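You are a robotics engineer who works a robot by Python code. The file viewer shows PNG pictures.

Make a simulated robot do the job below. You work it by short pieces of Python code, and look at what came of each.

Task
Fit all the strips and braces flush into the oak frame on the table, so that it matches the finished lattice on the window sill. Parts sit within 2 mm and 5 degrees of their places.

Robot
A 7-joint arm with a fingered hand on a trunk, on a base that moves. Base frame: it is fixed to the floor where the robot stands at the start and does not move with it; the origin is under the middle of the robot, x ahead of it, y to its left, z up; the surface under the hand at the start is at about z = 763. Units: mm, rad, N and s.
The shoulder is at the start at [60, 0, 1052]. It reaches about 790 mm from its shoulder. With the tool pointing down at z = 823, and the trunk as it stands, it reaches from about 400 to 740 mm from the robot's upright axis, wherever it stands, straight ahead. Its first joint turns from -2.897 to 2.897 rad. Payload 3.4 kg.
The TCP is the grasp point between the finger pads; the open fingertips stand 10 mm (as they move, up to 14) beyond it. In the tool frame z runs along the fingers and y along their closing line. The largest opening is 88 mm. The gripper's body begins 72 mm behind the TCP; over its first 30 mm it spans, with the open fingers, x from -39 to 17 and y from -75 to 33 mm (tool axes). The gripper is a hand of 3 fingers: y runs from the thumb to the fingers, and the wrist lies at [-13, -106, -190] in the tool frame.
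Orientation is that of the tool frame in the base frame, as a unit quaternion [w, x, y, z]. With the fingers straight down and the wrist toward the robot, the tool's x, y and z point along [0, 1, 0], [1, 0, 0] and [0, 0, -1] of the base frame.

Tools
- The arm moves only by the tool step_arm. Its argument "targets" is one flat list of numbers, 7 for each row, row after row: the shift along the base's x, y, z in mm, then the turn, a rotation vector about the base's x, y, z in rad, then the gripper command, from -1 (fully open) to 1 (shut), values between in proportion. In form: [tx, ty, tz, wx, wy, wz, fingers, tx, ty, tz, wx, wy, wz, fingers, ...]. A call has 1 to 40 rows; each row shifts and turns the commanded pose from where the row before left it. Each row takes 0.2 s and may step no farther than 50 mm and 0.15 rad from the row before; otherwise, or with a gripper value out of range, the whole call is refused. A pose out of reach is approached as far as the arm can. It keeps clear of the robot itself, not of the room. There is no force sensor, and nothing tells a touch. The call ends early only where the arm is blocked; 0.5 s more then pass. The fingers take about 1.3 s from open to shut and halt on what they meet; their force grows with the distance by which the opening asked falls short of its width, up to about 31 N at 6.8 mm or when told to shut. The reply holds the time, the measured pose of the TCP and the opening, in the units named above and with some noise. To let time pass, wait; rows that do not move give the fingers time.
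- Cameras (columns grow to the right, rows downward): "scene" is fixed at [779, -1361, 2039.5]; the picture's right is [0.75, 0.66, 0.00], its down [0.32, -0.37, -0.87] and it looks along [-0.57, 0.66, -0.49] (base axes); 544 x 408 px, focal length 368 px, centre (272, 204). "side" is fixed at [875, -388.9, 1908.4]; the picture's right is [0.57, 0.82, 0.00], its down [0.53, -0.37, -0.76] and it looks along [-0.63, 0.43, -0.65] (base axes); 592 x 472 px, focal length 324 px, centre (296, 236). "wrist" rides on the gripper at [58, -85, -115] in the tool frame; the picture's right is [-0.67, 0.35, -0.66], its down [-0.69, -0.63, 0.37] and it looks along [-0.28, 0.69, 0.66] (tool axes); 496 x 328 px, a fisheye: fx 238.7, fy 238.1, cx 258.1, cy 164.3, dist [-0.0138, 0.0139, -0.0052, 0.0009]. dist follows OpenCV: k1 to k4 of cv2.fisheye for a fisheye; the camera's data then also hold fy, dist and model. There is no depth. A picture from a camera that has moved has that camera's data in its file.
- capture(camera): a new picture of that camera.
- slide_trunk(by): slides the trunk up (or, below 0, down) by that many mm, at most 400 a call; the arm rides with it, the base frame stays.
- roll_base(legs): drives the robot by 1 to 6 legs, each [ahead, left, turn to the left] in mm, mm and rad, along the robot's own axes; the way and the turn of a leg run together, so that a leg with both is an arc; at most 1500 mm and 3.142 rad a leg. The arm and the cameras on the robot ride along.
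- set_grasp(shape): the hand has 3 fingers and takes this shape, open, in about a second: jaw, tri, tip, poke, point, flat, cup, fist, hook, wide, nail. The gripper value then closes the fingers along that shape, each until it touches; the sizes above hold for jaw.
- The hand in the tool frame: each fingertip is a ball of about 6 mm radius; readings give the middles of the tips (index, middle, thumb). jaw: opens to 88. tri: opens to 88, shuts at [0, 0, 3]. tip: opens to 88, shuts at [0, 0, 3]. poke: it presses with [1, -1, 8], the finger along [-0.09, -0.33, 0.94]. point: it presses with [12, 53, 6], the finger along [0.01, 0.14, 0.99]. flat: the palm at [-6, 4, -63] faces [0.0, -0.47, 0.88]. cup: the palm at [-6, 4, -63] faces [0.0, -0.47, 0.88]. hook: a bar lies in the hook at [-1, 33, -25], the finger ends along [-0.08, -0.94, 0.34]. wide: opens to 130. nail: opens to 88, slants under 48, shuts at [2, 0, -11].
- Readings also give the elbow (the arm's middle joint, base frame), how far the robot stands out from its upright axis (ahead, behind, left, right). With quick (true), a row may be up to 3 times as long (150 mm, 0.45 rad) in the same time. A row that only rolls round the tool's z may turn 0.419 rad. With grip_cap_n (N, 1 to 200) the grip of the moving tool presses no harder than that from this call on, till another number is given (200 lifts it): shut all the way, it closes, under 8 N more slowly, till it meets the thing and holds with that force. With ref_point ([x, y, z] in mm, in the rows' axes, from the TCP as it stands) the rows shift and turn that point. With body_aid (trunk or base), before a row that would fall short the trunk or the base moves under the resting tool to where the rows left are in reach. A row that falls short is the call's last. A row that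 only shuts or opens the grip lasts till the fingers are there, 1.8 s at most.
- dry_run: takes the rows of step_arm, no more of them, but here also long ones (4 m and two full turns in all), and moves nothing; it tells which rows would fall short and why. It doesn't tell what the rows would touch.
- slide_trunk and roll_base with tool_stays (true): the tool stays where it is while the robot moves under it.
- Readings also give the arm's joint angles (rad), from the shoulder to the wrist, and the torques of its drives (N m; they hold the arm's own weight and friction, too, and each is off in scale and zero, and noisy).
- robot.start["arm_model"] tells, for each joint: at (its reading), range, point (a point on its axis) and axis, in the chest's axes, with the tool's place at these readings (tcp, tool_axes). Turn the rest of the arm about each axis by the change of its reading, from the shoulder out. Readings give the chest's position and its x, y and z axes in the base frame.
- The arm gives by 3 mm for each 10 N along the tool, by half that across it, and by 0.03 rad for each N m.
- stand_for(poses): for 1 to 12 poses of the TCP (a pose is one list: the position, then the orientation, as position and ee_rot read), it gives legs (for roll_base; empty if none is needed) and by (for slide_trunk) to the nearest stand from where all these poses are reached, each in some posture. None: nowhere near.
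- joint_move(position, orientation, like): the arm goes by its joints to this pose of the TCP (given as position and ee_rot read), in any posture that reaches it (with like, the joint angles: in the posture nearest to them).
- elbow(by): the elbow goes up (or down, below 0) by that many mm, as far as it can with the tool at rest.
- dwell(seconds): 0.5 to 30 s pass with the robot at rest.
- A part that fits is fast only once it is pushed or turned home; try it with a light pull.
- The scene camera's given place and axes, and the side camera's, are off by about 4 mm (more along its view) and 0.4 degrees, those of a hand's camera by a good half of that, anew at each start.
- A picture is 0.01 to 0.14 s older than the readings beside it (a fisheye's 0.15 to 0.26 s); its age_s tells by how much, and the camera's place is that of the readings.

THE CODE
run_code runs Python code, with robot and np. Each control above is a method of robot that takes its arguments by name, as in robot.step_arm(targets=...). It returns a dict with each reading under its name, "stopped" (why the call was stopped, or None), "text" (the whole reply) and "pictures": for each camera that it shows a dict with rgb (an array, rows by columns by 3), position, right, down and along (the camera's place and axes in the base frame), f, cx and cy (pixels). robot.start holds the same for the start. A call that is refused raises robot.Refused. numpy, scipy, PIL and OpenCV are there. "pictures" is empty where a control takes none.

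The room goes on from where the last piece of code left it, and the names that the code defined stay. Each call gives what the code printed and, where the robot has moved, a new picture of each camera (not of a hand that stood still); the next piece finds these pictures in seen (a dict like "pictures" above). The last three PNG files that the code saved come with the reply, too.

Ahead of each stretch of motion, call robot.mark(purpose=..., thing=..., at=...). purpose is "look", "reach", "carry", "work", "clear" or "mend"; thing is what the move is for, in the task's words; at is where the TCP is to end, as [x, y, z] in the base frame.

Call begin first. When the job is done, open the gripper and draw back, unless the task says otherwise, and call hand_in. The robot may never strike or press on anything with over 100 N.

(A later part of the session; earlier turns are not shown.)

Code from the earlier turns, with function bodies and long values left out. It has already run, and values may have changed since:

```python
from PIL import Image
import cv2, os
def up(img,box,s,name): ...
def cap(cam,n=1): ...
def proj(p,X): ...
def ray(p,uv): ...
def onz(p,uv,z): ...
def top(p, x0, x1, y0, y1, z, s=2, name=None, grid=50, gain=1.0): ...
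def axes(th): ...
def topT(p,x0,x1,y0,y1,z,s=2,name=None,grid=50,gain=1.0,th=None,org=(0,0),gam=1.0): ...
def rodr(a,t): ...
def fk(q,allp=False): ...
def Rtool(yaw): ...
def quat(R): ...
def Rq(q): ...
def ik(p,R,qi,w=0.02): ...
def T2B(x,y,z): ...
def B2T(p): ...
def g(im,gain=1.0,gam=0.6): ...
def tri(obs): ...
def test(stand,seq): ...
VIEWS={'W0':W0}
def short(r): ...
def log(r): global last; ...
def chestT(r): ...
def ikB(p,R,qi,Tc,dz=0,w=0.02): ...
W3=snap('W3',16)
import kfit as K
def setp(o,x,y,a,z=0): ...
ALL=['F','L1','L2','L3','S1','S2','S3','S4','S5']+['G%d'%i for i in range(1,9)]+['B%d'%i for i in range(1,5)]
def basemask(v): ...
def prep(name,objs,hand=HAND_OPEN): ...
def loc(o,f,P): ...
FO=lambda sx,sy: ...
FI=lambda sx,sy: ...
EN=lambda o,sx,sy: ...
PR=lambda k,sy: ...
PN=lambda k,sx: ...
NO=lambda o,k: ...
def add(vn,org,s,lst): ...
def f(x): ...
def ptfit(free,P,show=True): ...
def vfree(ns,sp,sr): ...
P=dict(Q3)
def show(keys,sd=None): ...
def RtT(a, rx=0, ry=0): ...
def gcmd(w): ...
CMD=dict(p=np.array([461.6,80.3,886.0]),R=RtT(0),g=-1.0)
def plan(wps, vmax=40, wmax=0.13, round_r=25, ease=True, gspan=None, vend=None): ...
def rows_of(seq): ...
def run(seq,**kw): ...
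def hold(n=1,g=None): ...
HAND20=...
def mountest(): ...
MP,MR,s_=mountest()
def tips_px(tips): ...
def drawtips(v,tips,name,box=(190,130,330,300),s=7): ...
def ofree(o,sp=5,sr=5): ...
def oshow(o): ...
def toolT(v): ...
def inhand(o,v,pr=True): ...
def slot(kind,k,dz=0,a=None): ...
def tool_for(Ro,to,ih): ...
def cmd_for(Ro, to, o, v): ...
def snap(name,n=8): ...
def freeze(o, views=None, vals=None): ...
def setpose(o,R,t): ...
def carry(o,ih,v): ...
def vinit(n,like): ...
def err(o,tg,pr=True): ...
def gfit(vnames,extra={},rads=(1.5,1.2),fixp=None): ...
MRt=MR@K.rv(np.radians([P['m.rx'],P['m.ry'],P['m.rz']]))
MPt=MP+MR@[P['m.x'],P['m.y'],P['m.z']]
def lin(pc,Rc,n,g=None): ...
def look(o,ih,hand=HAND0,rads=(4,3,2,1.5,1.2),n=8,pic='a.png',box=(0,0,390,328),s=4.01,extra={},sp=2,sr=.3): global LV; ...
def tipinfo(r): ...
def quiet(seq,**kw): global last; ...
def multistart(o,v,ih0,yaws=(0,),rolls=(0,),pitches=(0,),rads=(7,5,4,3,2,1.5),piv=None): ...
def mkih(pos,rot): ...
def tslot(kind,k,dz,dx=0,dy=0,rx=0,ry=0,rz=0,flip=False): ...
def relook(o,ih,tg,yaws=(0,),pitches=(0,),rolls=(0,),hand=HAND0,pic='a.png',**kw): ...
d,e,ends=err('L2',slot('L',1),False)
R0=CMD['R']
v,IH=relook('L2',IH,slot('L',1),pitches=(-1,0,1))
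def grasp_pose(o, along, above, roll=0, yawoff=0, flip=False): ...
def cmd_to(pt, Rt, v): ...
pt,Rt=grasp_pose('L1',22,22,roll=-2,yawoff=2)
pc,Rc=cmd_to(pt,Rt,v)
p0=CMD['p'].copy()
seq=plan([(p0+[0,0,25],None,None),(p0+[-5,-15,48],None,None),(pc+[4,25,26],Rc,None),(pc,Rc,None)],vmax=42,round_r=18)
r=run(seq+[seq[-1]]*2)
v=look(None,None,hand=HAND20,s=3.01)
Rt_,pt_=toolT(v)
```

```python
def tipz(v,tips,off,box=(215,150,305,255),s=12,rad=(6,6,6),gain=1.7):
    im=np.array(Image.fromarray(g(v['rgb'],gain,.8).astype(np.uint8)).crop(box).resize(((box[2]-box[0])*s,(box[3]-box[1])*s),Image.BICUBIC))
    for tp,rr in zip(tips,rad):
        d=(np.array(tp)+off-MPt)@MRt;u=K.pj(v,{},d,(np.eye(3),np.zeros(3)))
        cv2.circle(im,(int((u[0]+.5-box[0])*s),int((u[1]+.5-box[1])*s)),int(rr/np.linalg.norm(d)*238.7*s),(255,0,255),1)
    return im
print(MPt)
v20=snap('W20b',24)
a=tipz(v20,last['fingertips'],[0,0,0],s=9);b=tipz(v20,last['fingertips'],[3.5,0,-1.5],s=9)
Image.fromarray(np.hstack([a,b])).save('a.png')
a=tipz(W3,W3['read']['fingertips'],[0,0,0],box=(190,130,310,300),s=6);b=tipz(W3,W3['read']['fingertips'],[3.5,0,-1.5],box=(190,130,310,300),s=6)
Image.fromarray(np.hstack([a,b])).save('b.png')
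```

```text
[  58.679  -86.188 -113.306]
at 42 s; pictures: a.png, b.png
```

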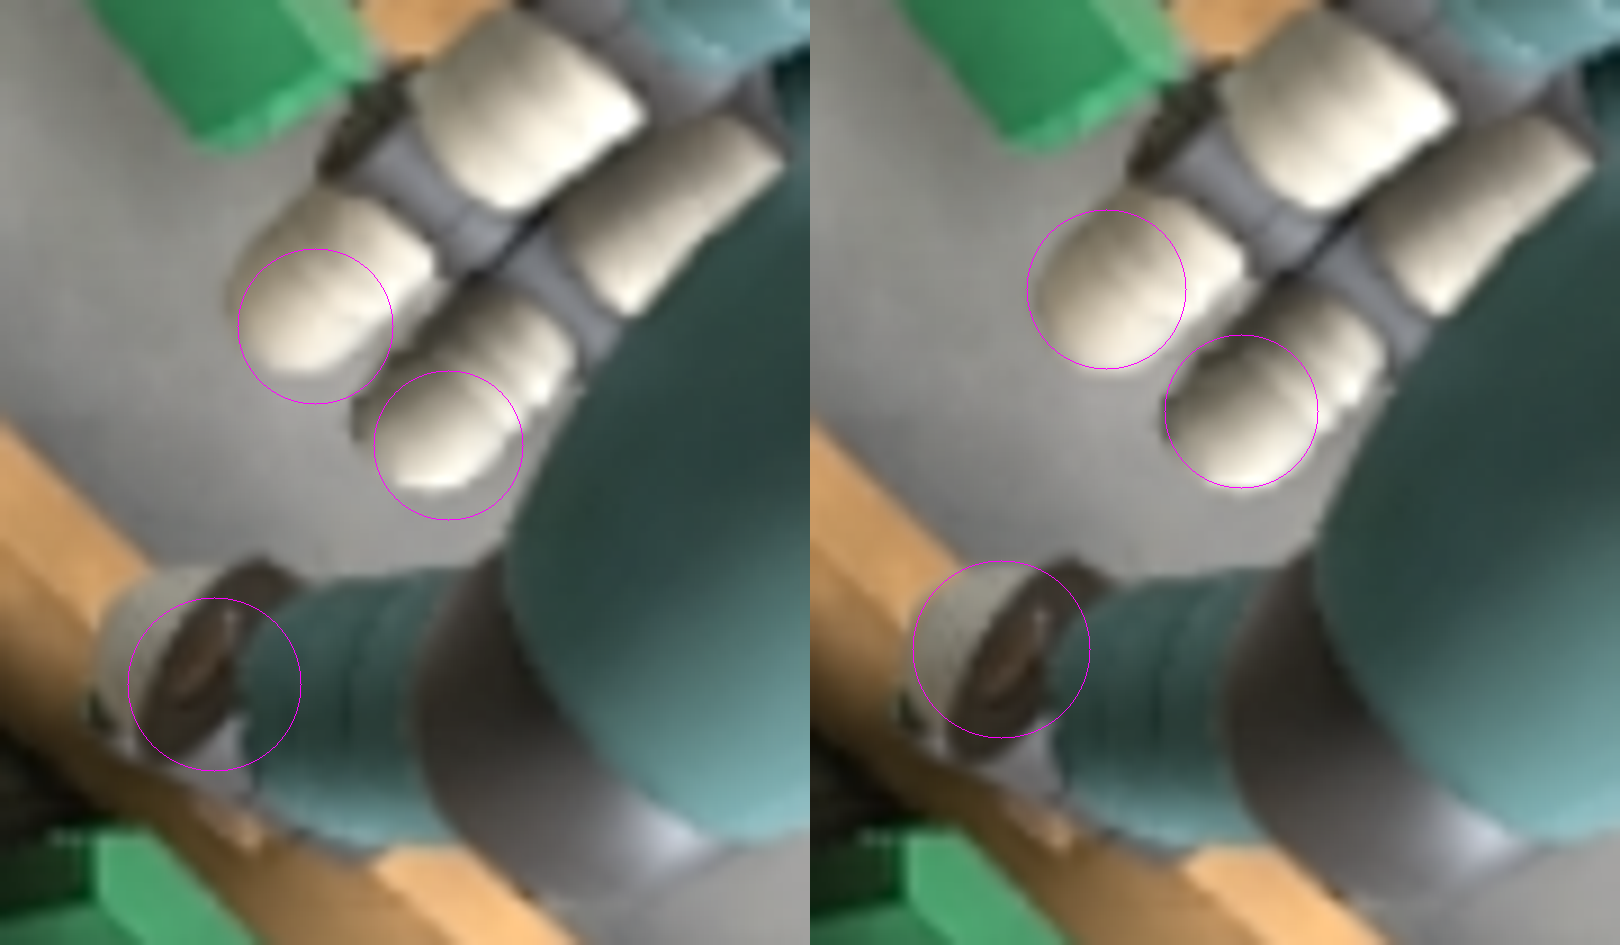

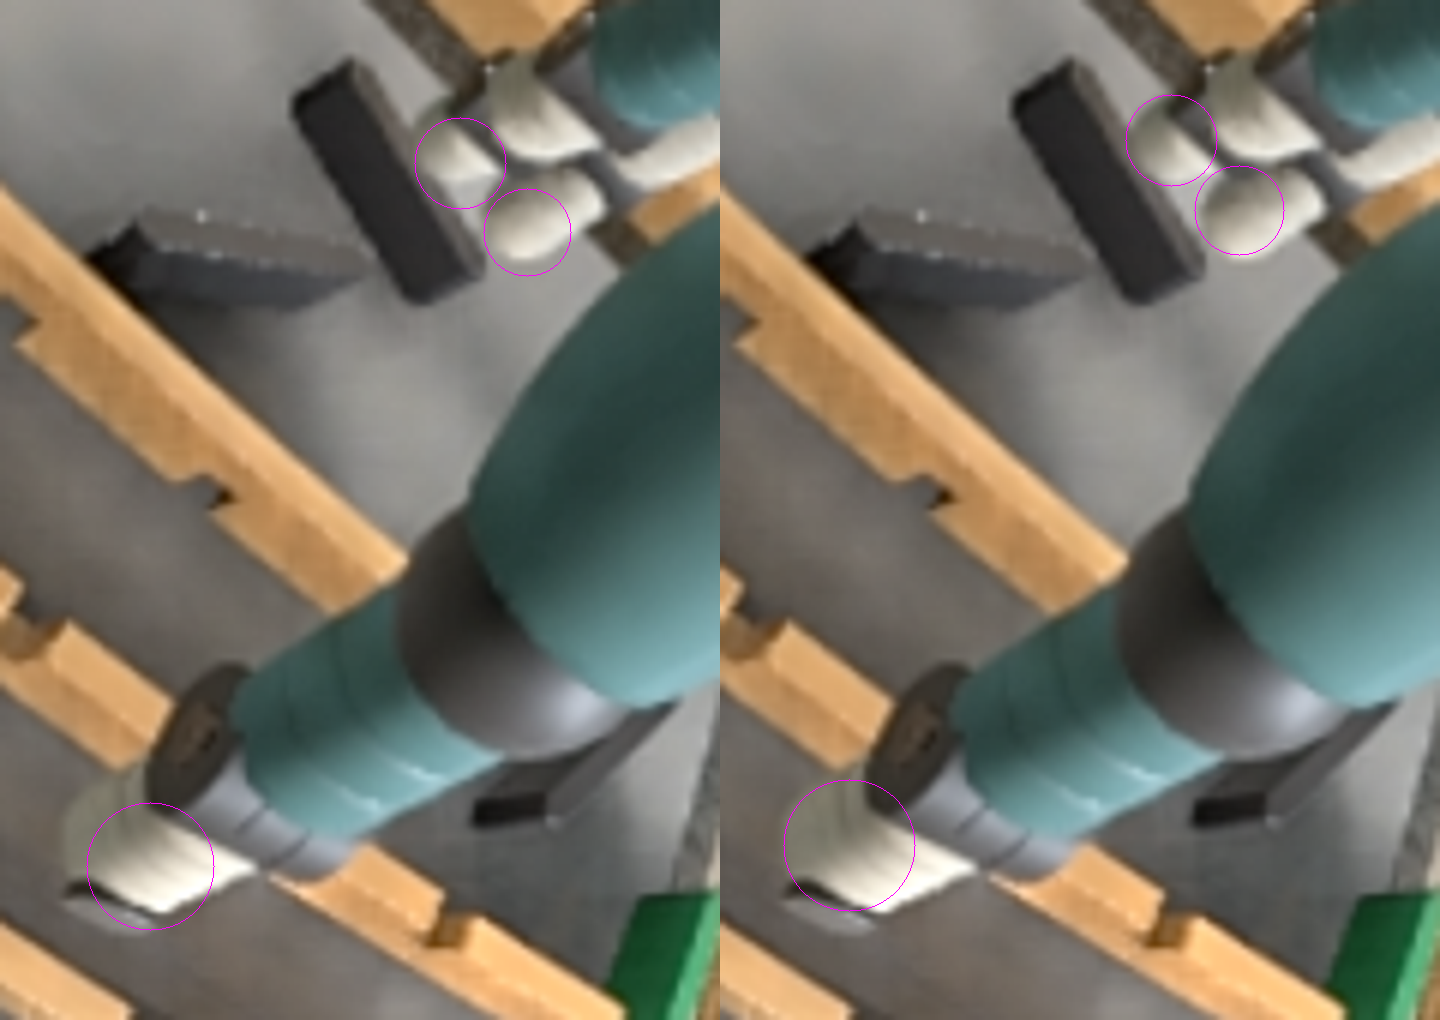

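```python
MPtrue=MPt-np.array([3.4,-0.1,-1.3])
dm=MR.T@(MPtrue-MP)
sh=np.array([0.1,-3.4,-1.3])
for k in list(P):
    if k.endswith('.y') and k[0] in 'FLSGB' and k[0]!='W': P[k]+=sh[1]
P['z0']+=sh[2]
P.update({'m.x':dm[0],'m.y':dm[1],'m.z':dm[2]})
mount={**{'m.'+a:1e-3 for a in 'xyz'},**{'m.r'+a:.3 for a in 'xyz'}}
def gfit(vnames,extra={},rads=(1.5,1.2)):
    global MRt,MPt
    VS=[VIEWS[k] for k in vnames];objs=sorted({o for v in VS for o in v['objs']})
    f={k:10 for k in K.DIMS};f.update({'z0':20,'F.z':5,'bias':(0,.3)})
    for o in objs:
        f.update({o+'.x':50,o+'.y':50,o+'.a':5})
        if o!='F' and (abs(P[o+'.z'])>1e-6 or abs(P[o+'.ry'])>1e-6): f.update({o+'.z':20,o+'.rx':5,o+'.ry':10})
    for n in vnames:
        s=(6,.6) if n in('W0','W1','W2','W3') else (0.9,.12)
        f.update({k:(0,x) for k,x in vfree([n],*s).items()})
    f.update({'m.r'+a:(0,.3) for a in 'xyz'});f.update(extra)
    sd=K.fit(VS,P,f,rads=rads);show(K.DIMS+['z0','F.x','F.y','F.z','F.a','bias']);show(mount,sd)
    for n in vnames: print(n,np.round([P[n+'.'+a] for a in ('x','y','z','rx','ry','rz')],2),end=' ')
    MRt=MR@K.rv(np.radians([P['m.rx'],P['m.ry'],P['m.rz']]));MPt=MP+MR@[P['m.x'],P['m.y'],P['m.z']]
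    print();return sd
del VIEWS['W20b']
sd=gfit(['W0','W1','W2','W3','W6','W7','W8','W10','W12','W14','W16','W18','W20'],rads=(2.5,1.5,1.2))
def tray(uv):
    v0=dict(VIEWS['W0']);v0.update(right=np.array([1.,0,0]),down=np.array([0,1.,0]),along=np.array([0,0,1.]));return MRt@ray(v0,np.array(uv,float))
def onx(uv,x): d=tray(uv);s=(x-MPt[0])/d[0];return np.round(MPt+s*d,1),round(s,1)
for x in (6,7.5,9): print('thumb disc',onx((237.3,222.8),x),'dia',25.5/238.7*onx((237.3,222.8),x)[1])
for x in (5,6,7): print('index DIP',onx((215+440/9-.5,150+190/9-.5),x))
print('open thumb disc',[onx((190+200/6-.5,130+738/6-.5),x) for x in (6,7.5,9)])
for o in ALL: print(o,np.round([P[o+'.x'],P[o+'.y'],P[o+'.a']],1),end='; ')
```

```text
W0 n 1719 med|r| 0.15 | W1 n 1004 med|r| 0.14 | W2 n 1814 med|r| 0.08 | W3 n 2195 med|r| 0.08 | W6 n 2296 med|r| 0.09 | W7 n 2231 med|r| 0.11 | W8 n 1419 med|r| 0.10 | W10 n 1596 med|r| 0.11 | W12 n 1400 med|r| 0.12 | W14 n 1416 med|r| 0.11 | W16 n 1437 med|r| 0.10 | W18 n 1445 med|r| 0.14 | W20 n 2047 med|r| 0.11 | 
{'t': 7.93, 'h': 21.5, 'p': 49.91, 'LL': 304.3, 'wn': 8.92, 'dn': 11.03, 'LS': 204.57, 'LSb': 190.66, 'wns': 8.84, 'ds': 10.38, 'LB': 57.81, 'tb': 7.57, 'hb': 21.78, 'cb': 3.86, 'fa': 192.13, 'fb': 291.66, 'fw': 14.77, 'pd': 6.93, 'pw': 8.95, 'hf': 21.9, 'ho': 29.06, 'dp': 11.05, 'z0': 799.89, 'F.x': 439.57, 'F.y': 426.19, 'F.z': 8.15, 'F.a': 0.91, 'bias': -0.1}
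{'m.x': np.float64(1.21), 'm.y': np.float64(3.58), 'm.z': np.float64(1.49), 'm.rx': (0.04, 0.08), 'm.ry': (0.11, 0.06), 'm.rz': (-0.23, 0.07)}
W0 [ 0.9   0.14  1.32 -0.05  0.16 -0.09] W1 [-2.06  3.85 -0.75 -0.19 -0.08 -0.01] W2 [ 0.19  1.24  2.88  0.31 -0.27 -0.14] W3 [ 0.09  0.8   4.75 -0.01  0.04  0.03] W6 [ 0.21 -0.31 -0.1   0.03  0.08 -0.01] W7 [ 0.41 -0.66  0.18 -0.02 -0.03 -0.03] W8 [ 0.34  1.74 -1.47 -0.03 -0.05 -0.02] W10 [ 0.01  0.18  0.16 -0.01 -0.01  0.03] W12 [ 0.95 -1.21 -0.39 -0.09 -0.02  0.07] W14 [-0.4  -0.41 -0.35  0.06  0.02  0.03] W16 [-1.15 -0.46 -0.01 -0.15 -0.08  0.01] W18 [ 0.02 -0.12  1.62  0.1   0.13  0.02] W20 [-0.38  1.11  0.18  0.05 -0.03 -0.07] 
thumb disc (array([  6. , -23.7, -12.4]), np.float64(127.5)) dia 13.62065354000838
thumb disc (array([  7.5, -25.6, -15.4]), np.float64(123.6)) dia 13.204021784666946
thumb disc (array([  9. , -27.5, -18.5]), np.float64(119.7)) dia 12.787390029325515
index DIP (array([ 5. , 22.1, -9.1]), np.float64(157.6))
index DIP (array([  6. ,  20. , -11.1]), np.float64(154.5))
index DIP (array([  7. ,  17.8, -13.1]), np.float64(151.3))
open thumb disc [(array([  6. , -43. , -13.5]), np.float64(118.3)), (array([  7.5, -44.3, -16.5]), np.float64(114.7)), (array([  9. , -45.7, -19.5]), np.float64(111.1))]
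F [439.6 426.2   0.9]; L1 [414.7  68.6  -0.3]; L2 [485.9 424.5  -0.1]; L3 [611.6 310.4   0.8]; S1 [359.1  86.9   0.9]; S2 [516.2  99.5   0.8]; S3 [559.5 326.    1.7]; S4 [577.8 480.    0.9]; S5 [630.7 270.4   0.4]; G1 [364.4 243.4 -58.8]; G2 [441.4 250.2  73.7]; G3 [535.9 201.9  -0.3]; G4 [485.3 125.5  -8. ]; G5 [392.6  55.9  -7.3]; G6 [479.2 -99.2  86.9]; G7 [566.4 -42.2  -2.2]; G8 [634.9 -70.5 -17.8]; B1 [622.3 437.6   9.9]; B2 [601.1  51.2 -18. ]; B3 [552.8  71.6  38.1]; B4 [520.2 -55.   63. ];
at 42 s; pictures: none, as the robot has not moved
```

```python
PLACED={'L2':lambda:slot('L',1,-0.4)}
def replace():
    for o,f in PLACED.items(): setpose(o,*f())
replace()
v=VIEWS['W20']
pt,Rt=grasp_pose('L1',25.5,-5,roll=-2,yawoff=1)
pc,Rc=cmd_to(pt,Rt,v)
seq=plan([(pc,Rc,None)],vmax=12);r=run(seq)
r=quiet(hold(1,1.0)+hold(3,1.0),grip_cap_n=10)
IH=mkih([0,-25.5,5],[0,4,-2])
v,IH=relook('L1',IH,None,yaws=(-2,0,2))
oshow('L1');print(toolT(v)[1],pt)
```

```text
t 43.3 T [416.4  94.1 794.4] rot deg [ 0.37 -1.83  0.96] w 19.8 stopped None
  q [0.349, 0.017, 0.248, 2.361, 1.108, 0.295, -1.445] tau [0.49, -4.59, 1.02, -4.25, 0.31, -0.05, 0.03] chest [-71.3, 202.2, 921.6]
  read-cmd [ 1.  -0.8 -0.9] [0.03 0.16 0.17] rows 5
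t 45.1 w 4.8 [[5.0, 5.6, 3.1], [-8.4, 6.9, 1.7], [0.1, -8.9, 2.2]] yaw 5.5 sep 14.9 thumb along 3.3
W21 n 1803 med|r| 0.11 | 
W21 [ 0.53 -0.88  0.55  0.09  0.06  0.05]
scores [382, 382, 381]
W21 n 1801 med|r| 0.11 | 
L1 in hand: pos [  0.29 -26.05   6.46] rot [ 0.39  4.05 -0.03]
L1 {'x': 416.59, 'y': 68.8, 'z': 1.04, 'a': 0.79, 'rx': 0.19, 'ry': 2.28}
[416.125  94.824 794.366] [414.834  94.095 794.888]
at 45 s; pictures: scene, wrist, side, a.png
```

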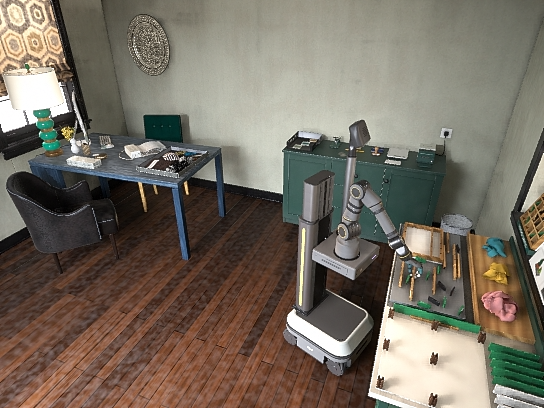

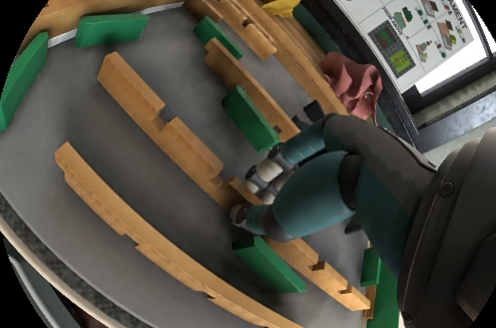

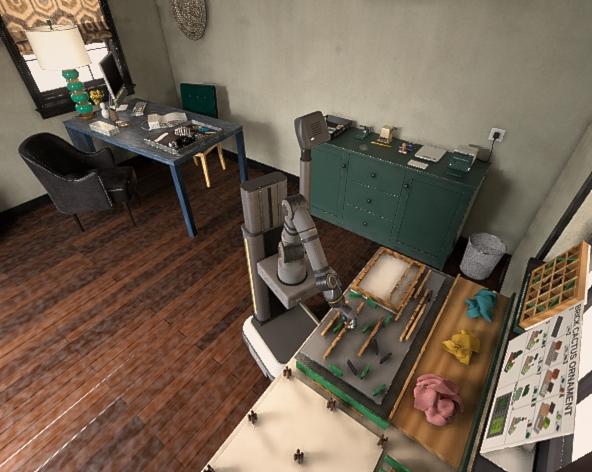

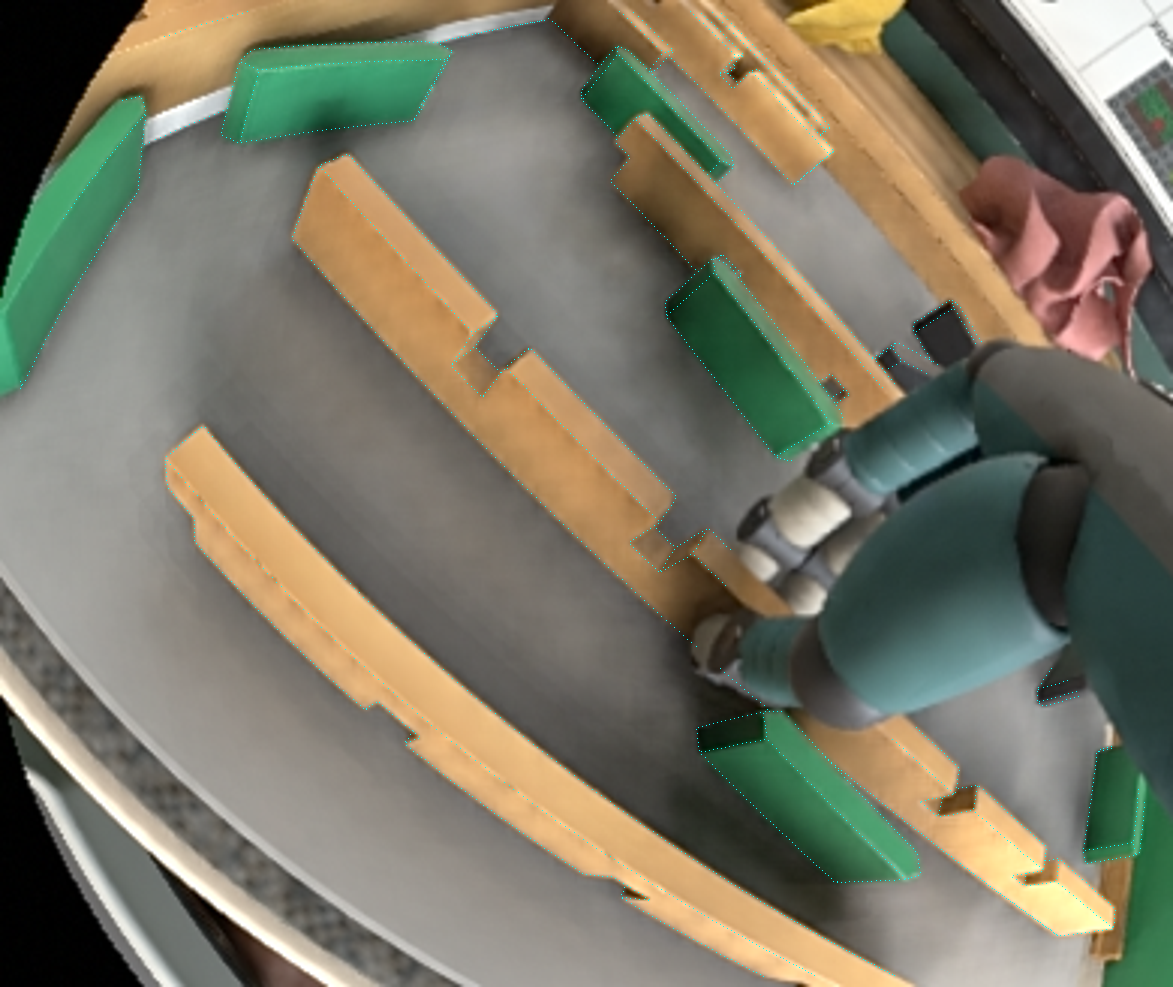

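```python
r=quiet(hold(2))
pc,Rc=cmd_for(*slot('L',0,P['h']+18),'L1',v)
p0=CMD['p'].copy()
seq=plan([(p0+[0,0,40],None,None),(p0+[0,10,72],None,None),([pc[0],pc[1]-25,866],Rc,None),(pc,Rc,None)],vmax=32,round_r=18)
robot.mark(purpose='carry',thing='second long strip',at=[float(x) for x in T2B(pc[0],pc[1],pc[2]-40)])
r=run(seq+[seq[-1]]*3);tipinfo(r)
v,IH=relook('L1',IH,slot('L',0),yaws=(-4,0,4),pitches=(0,3,6))
```

```text
t 45.6 w 4.8 [[5.0, 5.6, 3.1], [-8.4, 6.9, 1.7], [0.1, -8.9, 2.2]] yaw 5.5 sep 14.9 thumb along 3.3
t 50.5 T [438.7 451.9 839.8] rot deg [ 0.89 -4.04  0.64] w 4.7 stopped None
  q [-0.284, 0.305, 0.864, 1.962, -1.175, 0.754, 1.546] tau [1.16, -6.83, 1.96, -4.0, -0.28, -0.06, 0.03] chest [-71.3, 202.7, 922.0]
  read-cmd [ 0.2 -0.4 -2. ] [ 0.02  0.17 -0.26] rows 19
t 50.5 w 4.7 [[5.0, 5.6, 3.1], [-8.4, 6.9, 1.7], [0.1, -8.9, 2.2]] yaw 5.5 sep 14.9 thumb along 3.3
W22 n 1753 med|r| 0.13 | 
W22 [-0.04 -0.79 -0.04  0.01 -0.08 -0.12]
scores [340, 340, 339, 339, 339, 252, 80, 77, 66]
W22 n 1755 med|r| 0.14 | 
L1 in hand: pos [  0.61 -26.78   4.65] rot [4.04 4.58 0.49]
L1 err [-0.84 -0.47 36.73] rot [3.5  0.43 0.33] bottom ends + [-1.85  0.55 46.07] - [-0.17  1.13 27.48]
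at 51 s; pictures: scene, wrist, side, a.png
```

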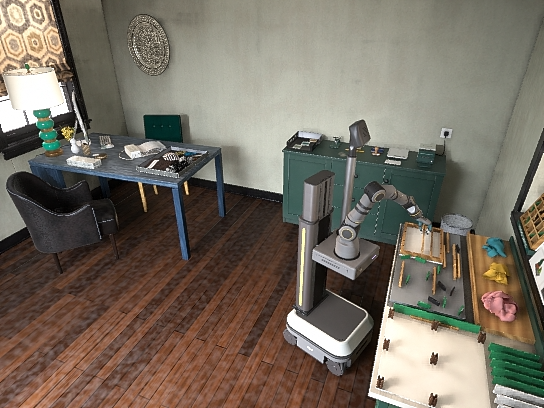

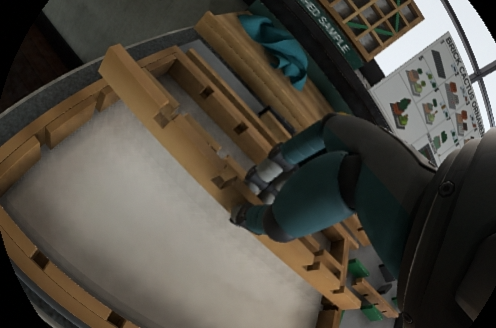

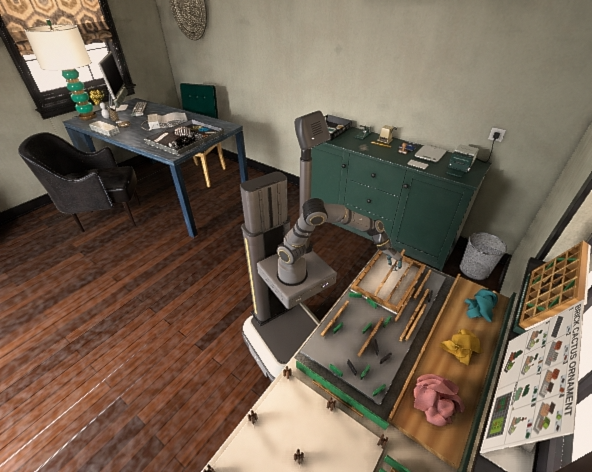

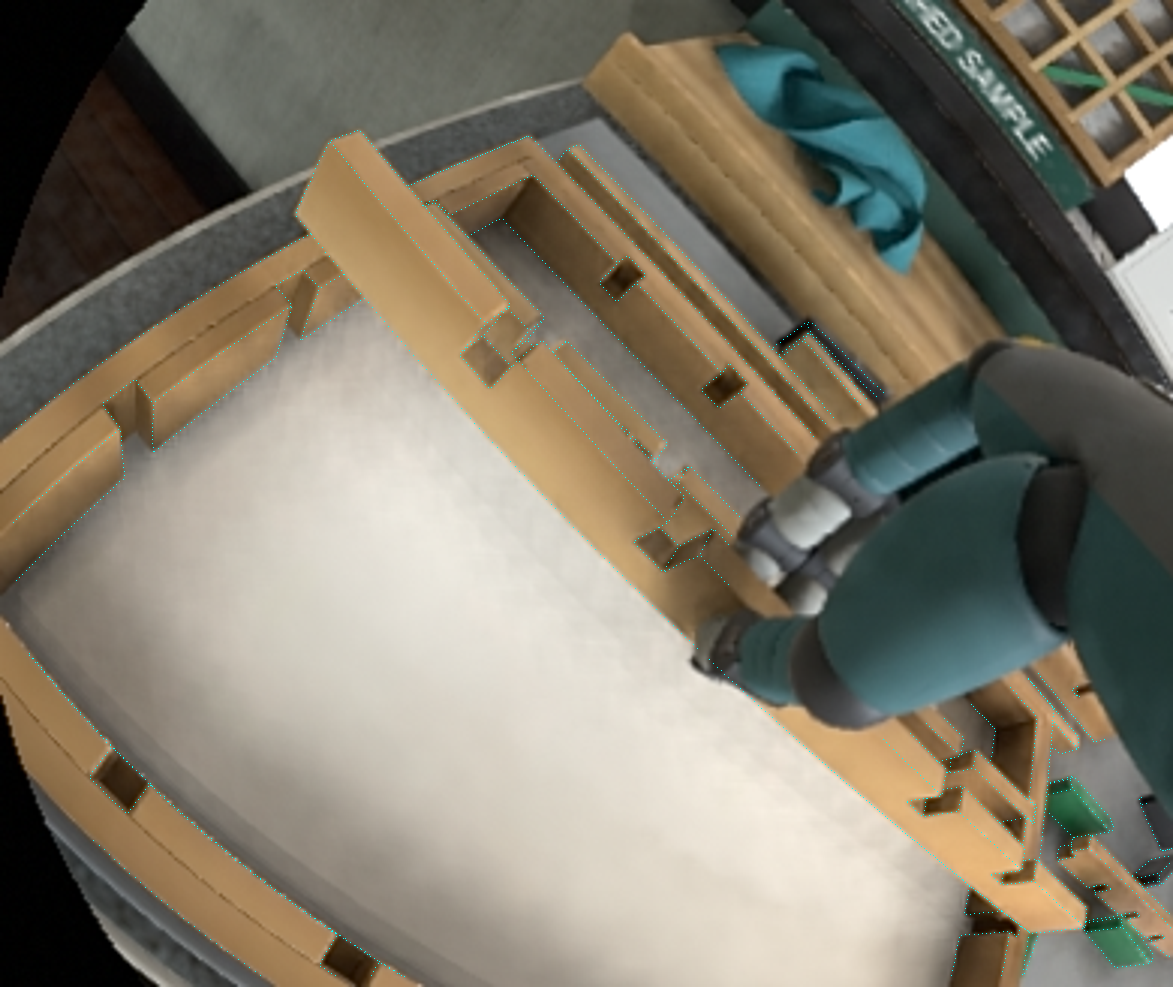

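```python
pc,Rc=cmd_for(*tslot('L',0,P['h']+3.5,rx=0.6,dy=-0.2),'L1',v)
seq=lin(pc,Rc,4);r=run(seq+[seq[-1]]*2);tipinfo(r)
v,IH=relook('L1',IH,slot('L',0),pitches=(-1,0,2))
```

```text
t 51.8 T [439.3 453.2 826.6] rot deg [-1.87 -5.3   0.74] w 4.7 stopped None
  q [-0.339, 0.358, 0.833, 1.95, -1.25, 0.805, 1.585] tau [0.56, -6.47, 1.95, -4.13, -0.39, 0.02, 0.11] chest [-71.3, 202.7, 922.0]
  read-cmd [-0.4  0.9 -2.1] [-0.09  0.28  0.04] rows 6
t 51.8 w 4.7 [[5.0, 5.6, 3.1], [-8.4, 6.9, 1.7], [0.1, -8.9, 2.2]] yaw 5.5 sep 14.9 thumb along 3.3
W23 n 1669 med|r| 0.13 | 
W23 [-0.87 -1.2   1.27  0.18 -0.07  0.04]
scores [340, 340, 340]
W23 n 1668 med|r| 0.13 | 
L1 in hand: pos [  0.66 -26.78   4.62] rot [4.15 4.72 0.54]
L1 err [ 1.17 -0.37 25.6 ] rot [0.96 0.14 0.47] bottom ends + [-0.14 -0.04 28.14] - [ 2.37  0.01 23.06]
at 52 s; pictures: scene, wrist, side, a.png
```

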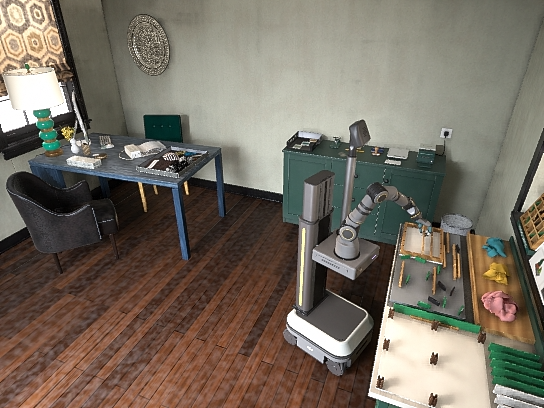

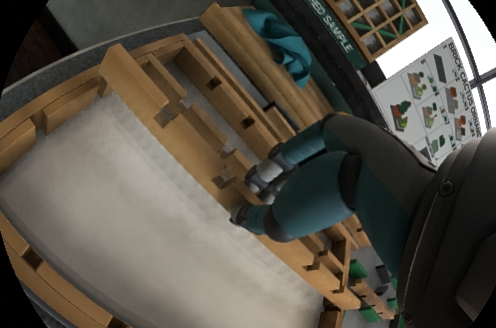

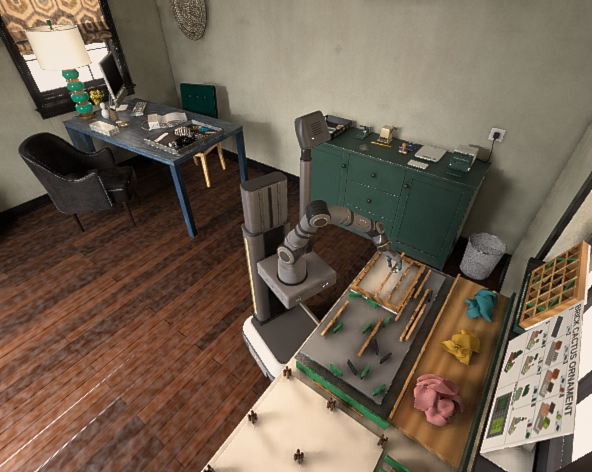

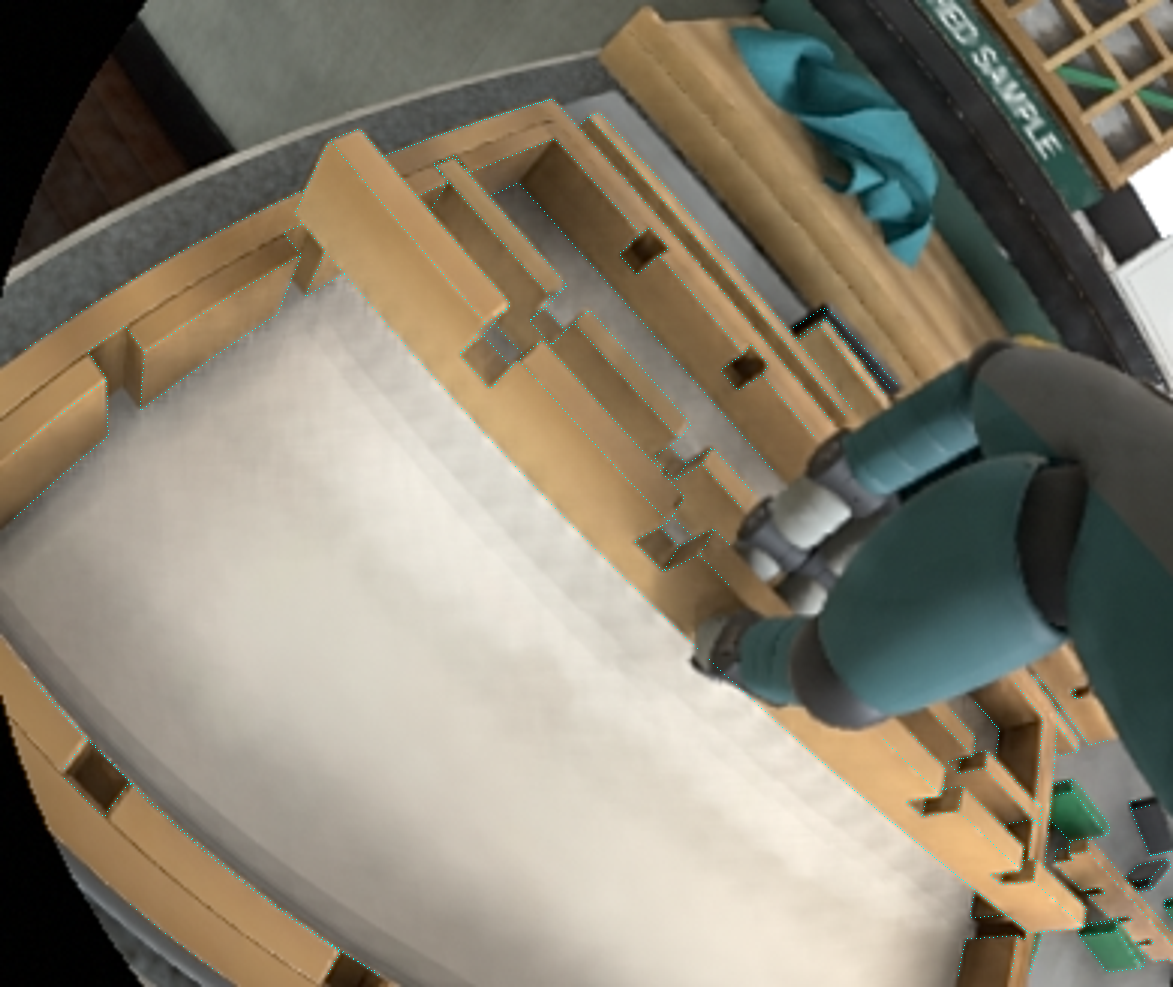

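```python
pc,Rc=cmd_for(*tslot('L',0,P['h']+2.3,rx=0.5,dy=-0.2),'L1',v)
seq=lin(pc,Rc,2);r=run(seq+[seq[-1]]*2)
v,IH=relook('L1',IH,slot('L',0),pic=None)
d,e,ends=err('L1',slot('L',0),False)
if max(abs(np.array(ends)[:,:2]).ravel())<0.7:
    pc,Rc=cmd_for(*tslot('L',0,14),'L1',v)
    seq=lin(pc,Rc,4);r=run(seq+[seq[-1]]*1)
    v,IH=relook('L1',IH,slot('L',0),pitches=(-2,0,2))
```

```text
t 52.7 T [438.7 453.7 825.1] rot deg [-2.23 -5.61  0.26] w 5.6 stopped None
  q [-0.356, 0.367, 0.827, 1.948, -1.264, 0.827, 1.604] tau [0.84, -6.99, 2.17, -4.57, -0.3, 0.09, 0.05] chest [-71.3, 202.7, 922.0]
  read-cmd [-0.   1.2 -1.6] [-0.05  0.24  0.02] rows 4
W24 n 1702 med|r| 0.15 | 
W24 [-0.04 -0.76 -0.01  0.01 -0.15 -0.16]
L1 in hand: pos [  0.88 -26.9    5.54] rot [2.51 5.3  0.33]
L1 err [-0.04 -0.11 24.1 ] rot [-1.32  0.47 -0.42] bottom ends + [ 0.88 -0.66 20.59] - [-1.31 -0.57 27.63]
at 53 s; pictures: scene, wrist, side
```

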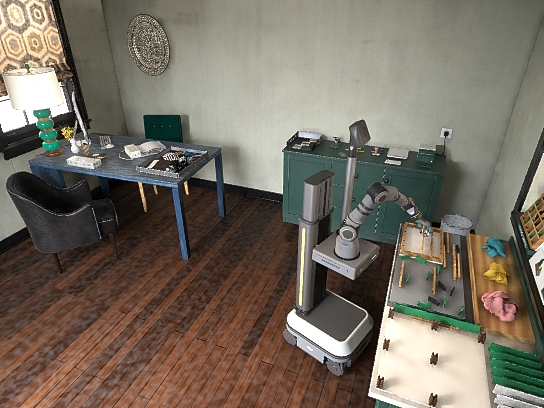

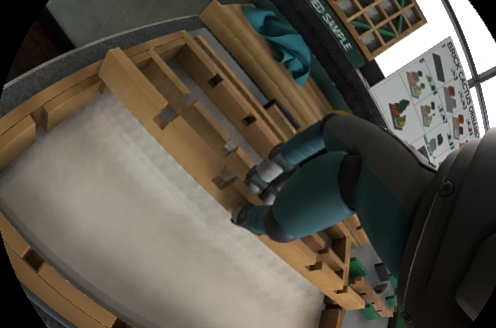

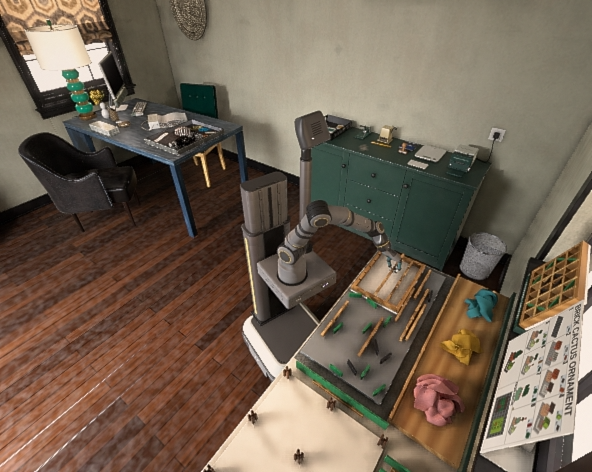

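```python
tipinfo(last)
multistart('L1',v,IH,yaws=(-1,0,1),pitches=(0,1.5))
K.fit([v],P,{**vfree([v['name']],2,.3),**ofree('L1')},rads=(2,1.5,1.2));IH=inhand('L1',v);err('L1',slot('L',0))
def ends_pic(v,o,name='a.png',s=9,w=42,h=38,pts=None):
    R,t=K.pose(o,P);L=P[{'L':'LL','S':'LS'}.get(o[0],'LB')]/2;ims=[]
    for sg in (1,-1):
        u=K.pj(v,P,t+R@[0,sg*L,-15]);x=int(np.clip(u[0],w,496-w));y=int(np.clip(u[1],h,328-h));box=(x-w,y-h,x+w,y+h)
        a=K.overlay(v,P,None,box,s,gain=1.6);b=np.array(Image.fromarray(g(v['rgb'],1.6,.8).astype(np.uint8)).crop(box).resize((a.shape[1],a.shape[0]),Image.BICUBIC))
        ims.append(np.vstack([a,b]))
    Image.fromarray(np.hstack(ims)).save(name)
ends_pic(v,'L1',s=8)
```

```text
t 52.7 w 5.6 [[5.0, 5.6, 3.1], [-9.9, 7.0, 2.6], [0.1, -8.9, 2.2]] yaw 5.4 sep 14.9 thumb along 4.0
scores [363, 362, 362, 362, 362, 362]
W24 n 1702 med|r| 0.15 | 
L1 in hand: pos [  0.87 -26.9    5.54] rot [2.51 5.28 0.32]
L1 err [-0.04 -0.11 24.1 ] rot [-1.33  0.45 -0.42] bottom ends + [ 0.89 -0.65 20.58] - [-1.32 -0.56 27.63]
at 53 s; pictures: a.png
```

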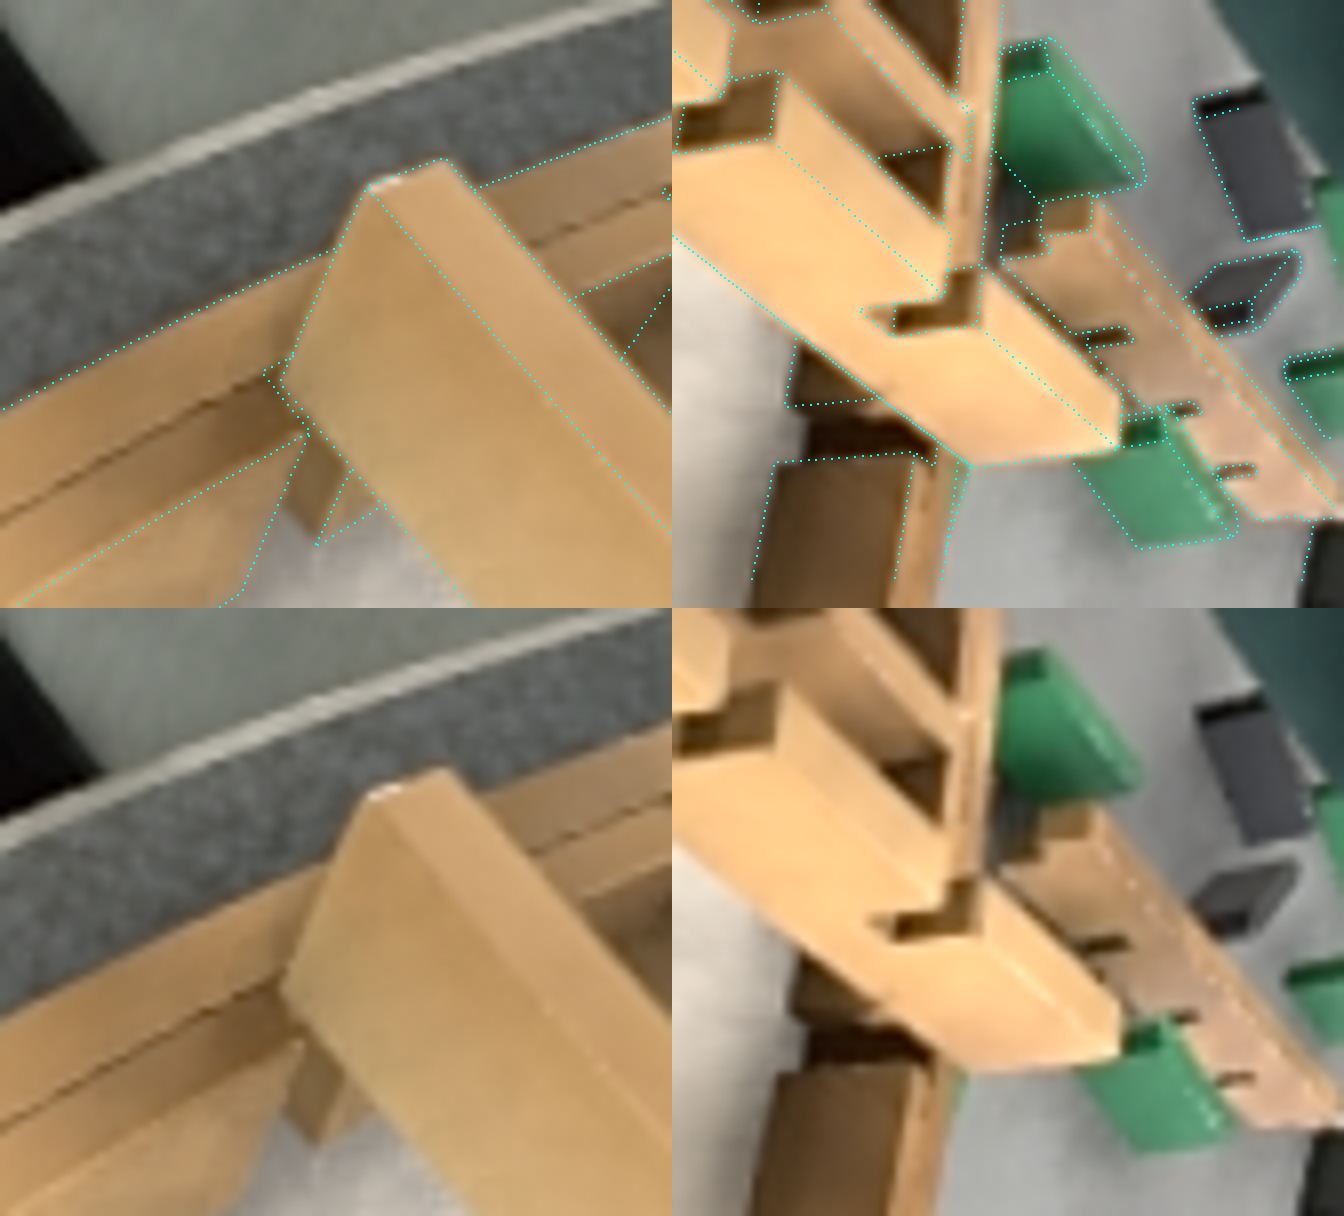

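```python
pc,Rc=cmd_for(*tslot('L',0,19.5,rx=-1.2,dy=0.55),'L1',v)
seq=lin(pc,Rc,3);r=run(seq+[seq[-1]]*2)
v,IH=relook('L1',IH,slot('L',0),pic=None,pitches=(-1.5,0,1.5))
d,e,ends=err('L1',slot('L',0),False)
if max(abs(np.array(ends)[:,:2]).ravel())<0.9:
    pc,Rc=cmd_for(*tslot('L',0,13,dy=0.2),'L1',v)
    seq=lin(pc,Rc,3);r=run(seq+[seq[-1]]*1)
    v,IH=relook('L1',IH,slot('L',0),pitches=(-2,0,2),pic=None)
    d,e,ends=err('L1',slot('L',0),False)
    if max(ends[0][2],ends[1][2])<18:
        pc,Rc=cmd_for(*tslot('L',0,-2),'L1',v)
        seq=lin(pc,Rc,4);r=run(seq+[seq[-1]]*2);tipinfo(r)
        v,IH=relook('L1',IH,slot('L',0),pitches=(-1,0,1))
```

```text
t 53.8 T [438.7 454.2 820.9] rot deg [-1.74 -6.11  0.67] w 5.6 stopped None
  q [-0.365, 0.37, 0.817, 1.963, -1.295, 0.812, 1.635] tau [0.98, -7.16, 2.09, -3.98, -0.34, 0.07, 0.1] chest [-71.3, 202.7, 922.0]
  read-cmd [ 0.2  1.1 -1.3] [0.11 0.07 0.05] rows 5
W25 n 1802 med|r| 0.15 | 
W25 [-0.1  -0.05 -0.95 -0.05 -0.16 -0.02]
scores [343, 343, 343]
W25 n 1805 med|r| 0.15 | 
L1 in hand: pos [  0.86 -26.95   5.43] rot [2.6  5.24 0.22]
L1 err [-0.53  0.72 19.68] rot [-1.07 -0.13 -0.13] bottom ends + [-0.12  0.29 16.83] - [-0.84  0.34 22.53]
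t 54.8 T [439.5 453.1 814.9] rot deg [-1.24 -5.61  0.74] w 5.6 stopped None
  q [-0.363, 0.379, 0.81, 1.969, -1.307, 0.796, 1.653] tau [0.36, -6.55, 1.84, -3.85, -0.42, -0.06, 0.13] chest [-71.3, 202.7, 922.0]
  read-cmd [ 0.5  0.4 -1.1] [-0.34  0.25  0.  ] rows 4
W26 n 1810 med|r| 0.15 | 
W26 [-1.3  -0.11  0.89 -0.22 -0.2  -0.08]
scores [333, 333, 333]
W26 n 1810 med|r| 0.15 | 
L1 in hand: pos [  0.86 -27.12   5.44] rot [2.76 5.37 0.26]
L1 err [-0.05  0.52 15.56] rot [-0.42  0.22  0.01] bottom ends + [-0.16  0.36 14.44] - [-0.11  0.37 16.68]
t 56.0 T [439.9 453.8 800.5] rot deg [-0.62 -5.93  0.67] w 5.8 stopped None
  q [-0.386, 0.405, 0.78, 1.995, -1.384, 0.773, 1.737] tau [0.04, -3.96, 2.01, -1.64, 0.44, -0.09, 0.01] chest [-71.5, 202.4, 922.1]
  read-cmd [0.7 1.6 1.9] [-0.27 -0.03 -0.02] rows 6
t 56.0 w 5.8 [[4.9, 7.4, 2.2], [-9.9, 7.0, 2.6], [-1.4, -8.5, 1.8]] yaw -1.5 sep 15.7 thumb along 0.7
W27 n 1691 med|r| 0.17 | 
W27 [ 0.   -2.22 -0.31  0.02 -0.03  0.03]
scores [283, 283, 283]
W27 n 1699 med|r| 0.17 | 
L1 in hand: pos [  0.55 -26.82   7.12] rot [2.6  5.21 0.45]
L1 err [-0.37 -0.15  0.16] rot [ 0.28 -0.2   0.23] bottom ends + [-0.9  -0.05  0.89] - [ 0.31 -0.04 -0.58]
at 56 s; pictures: scene, wrist, side, a.png
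```

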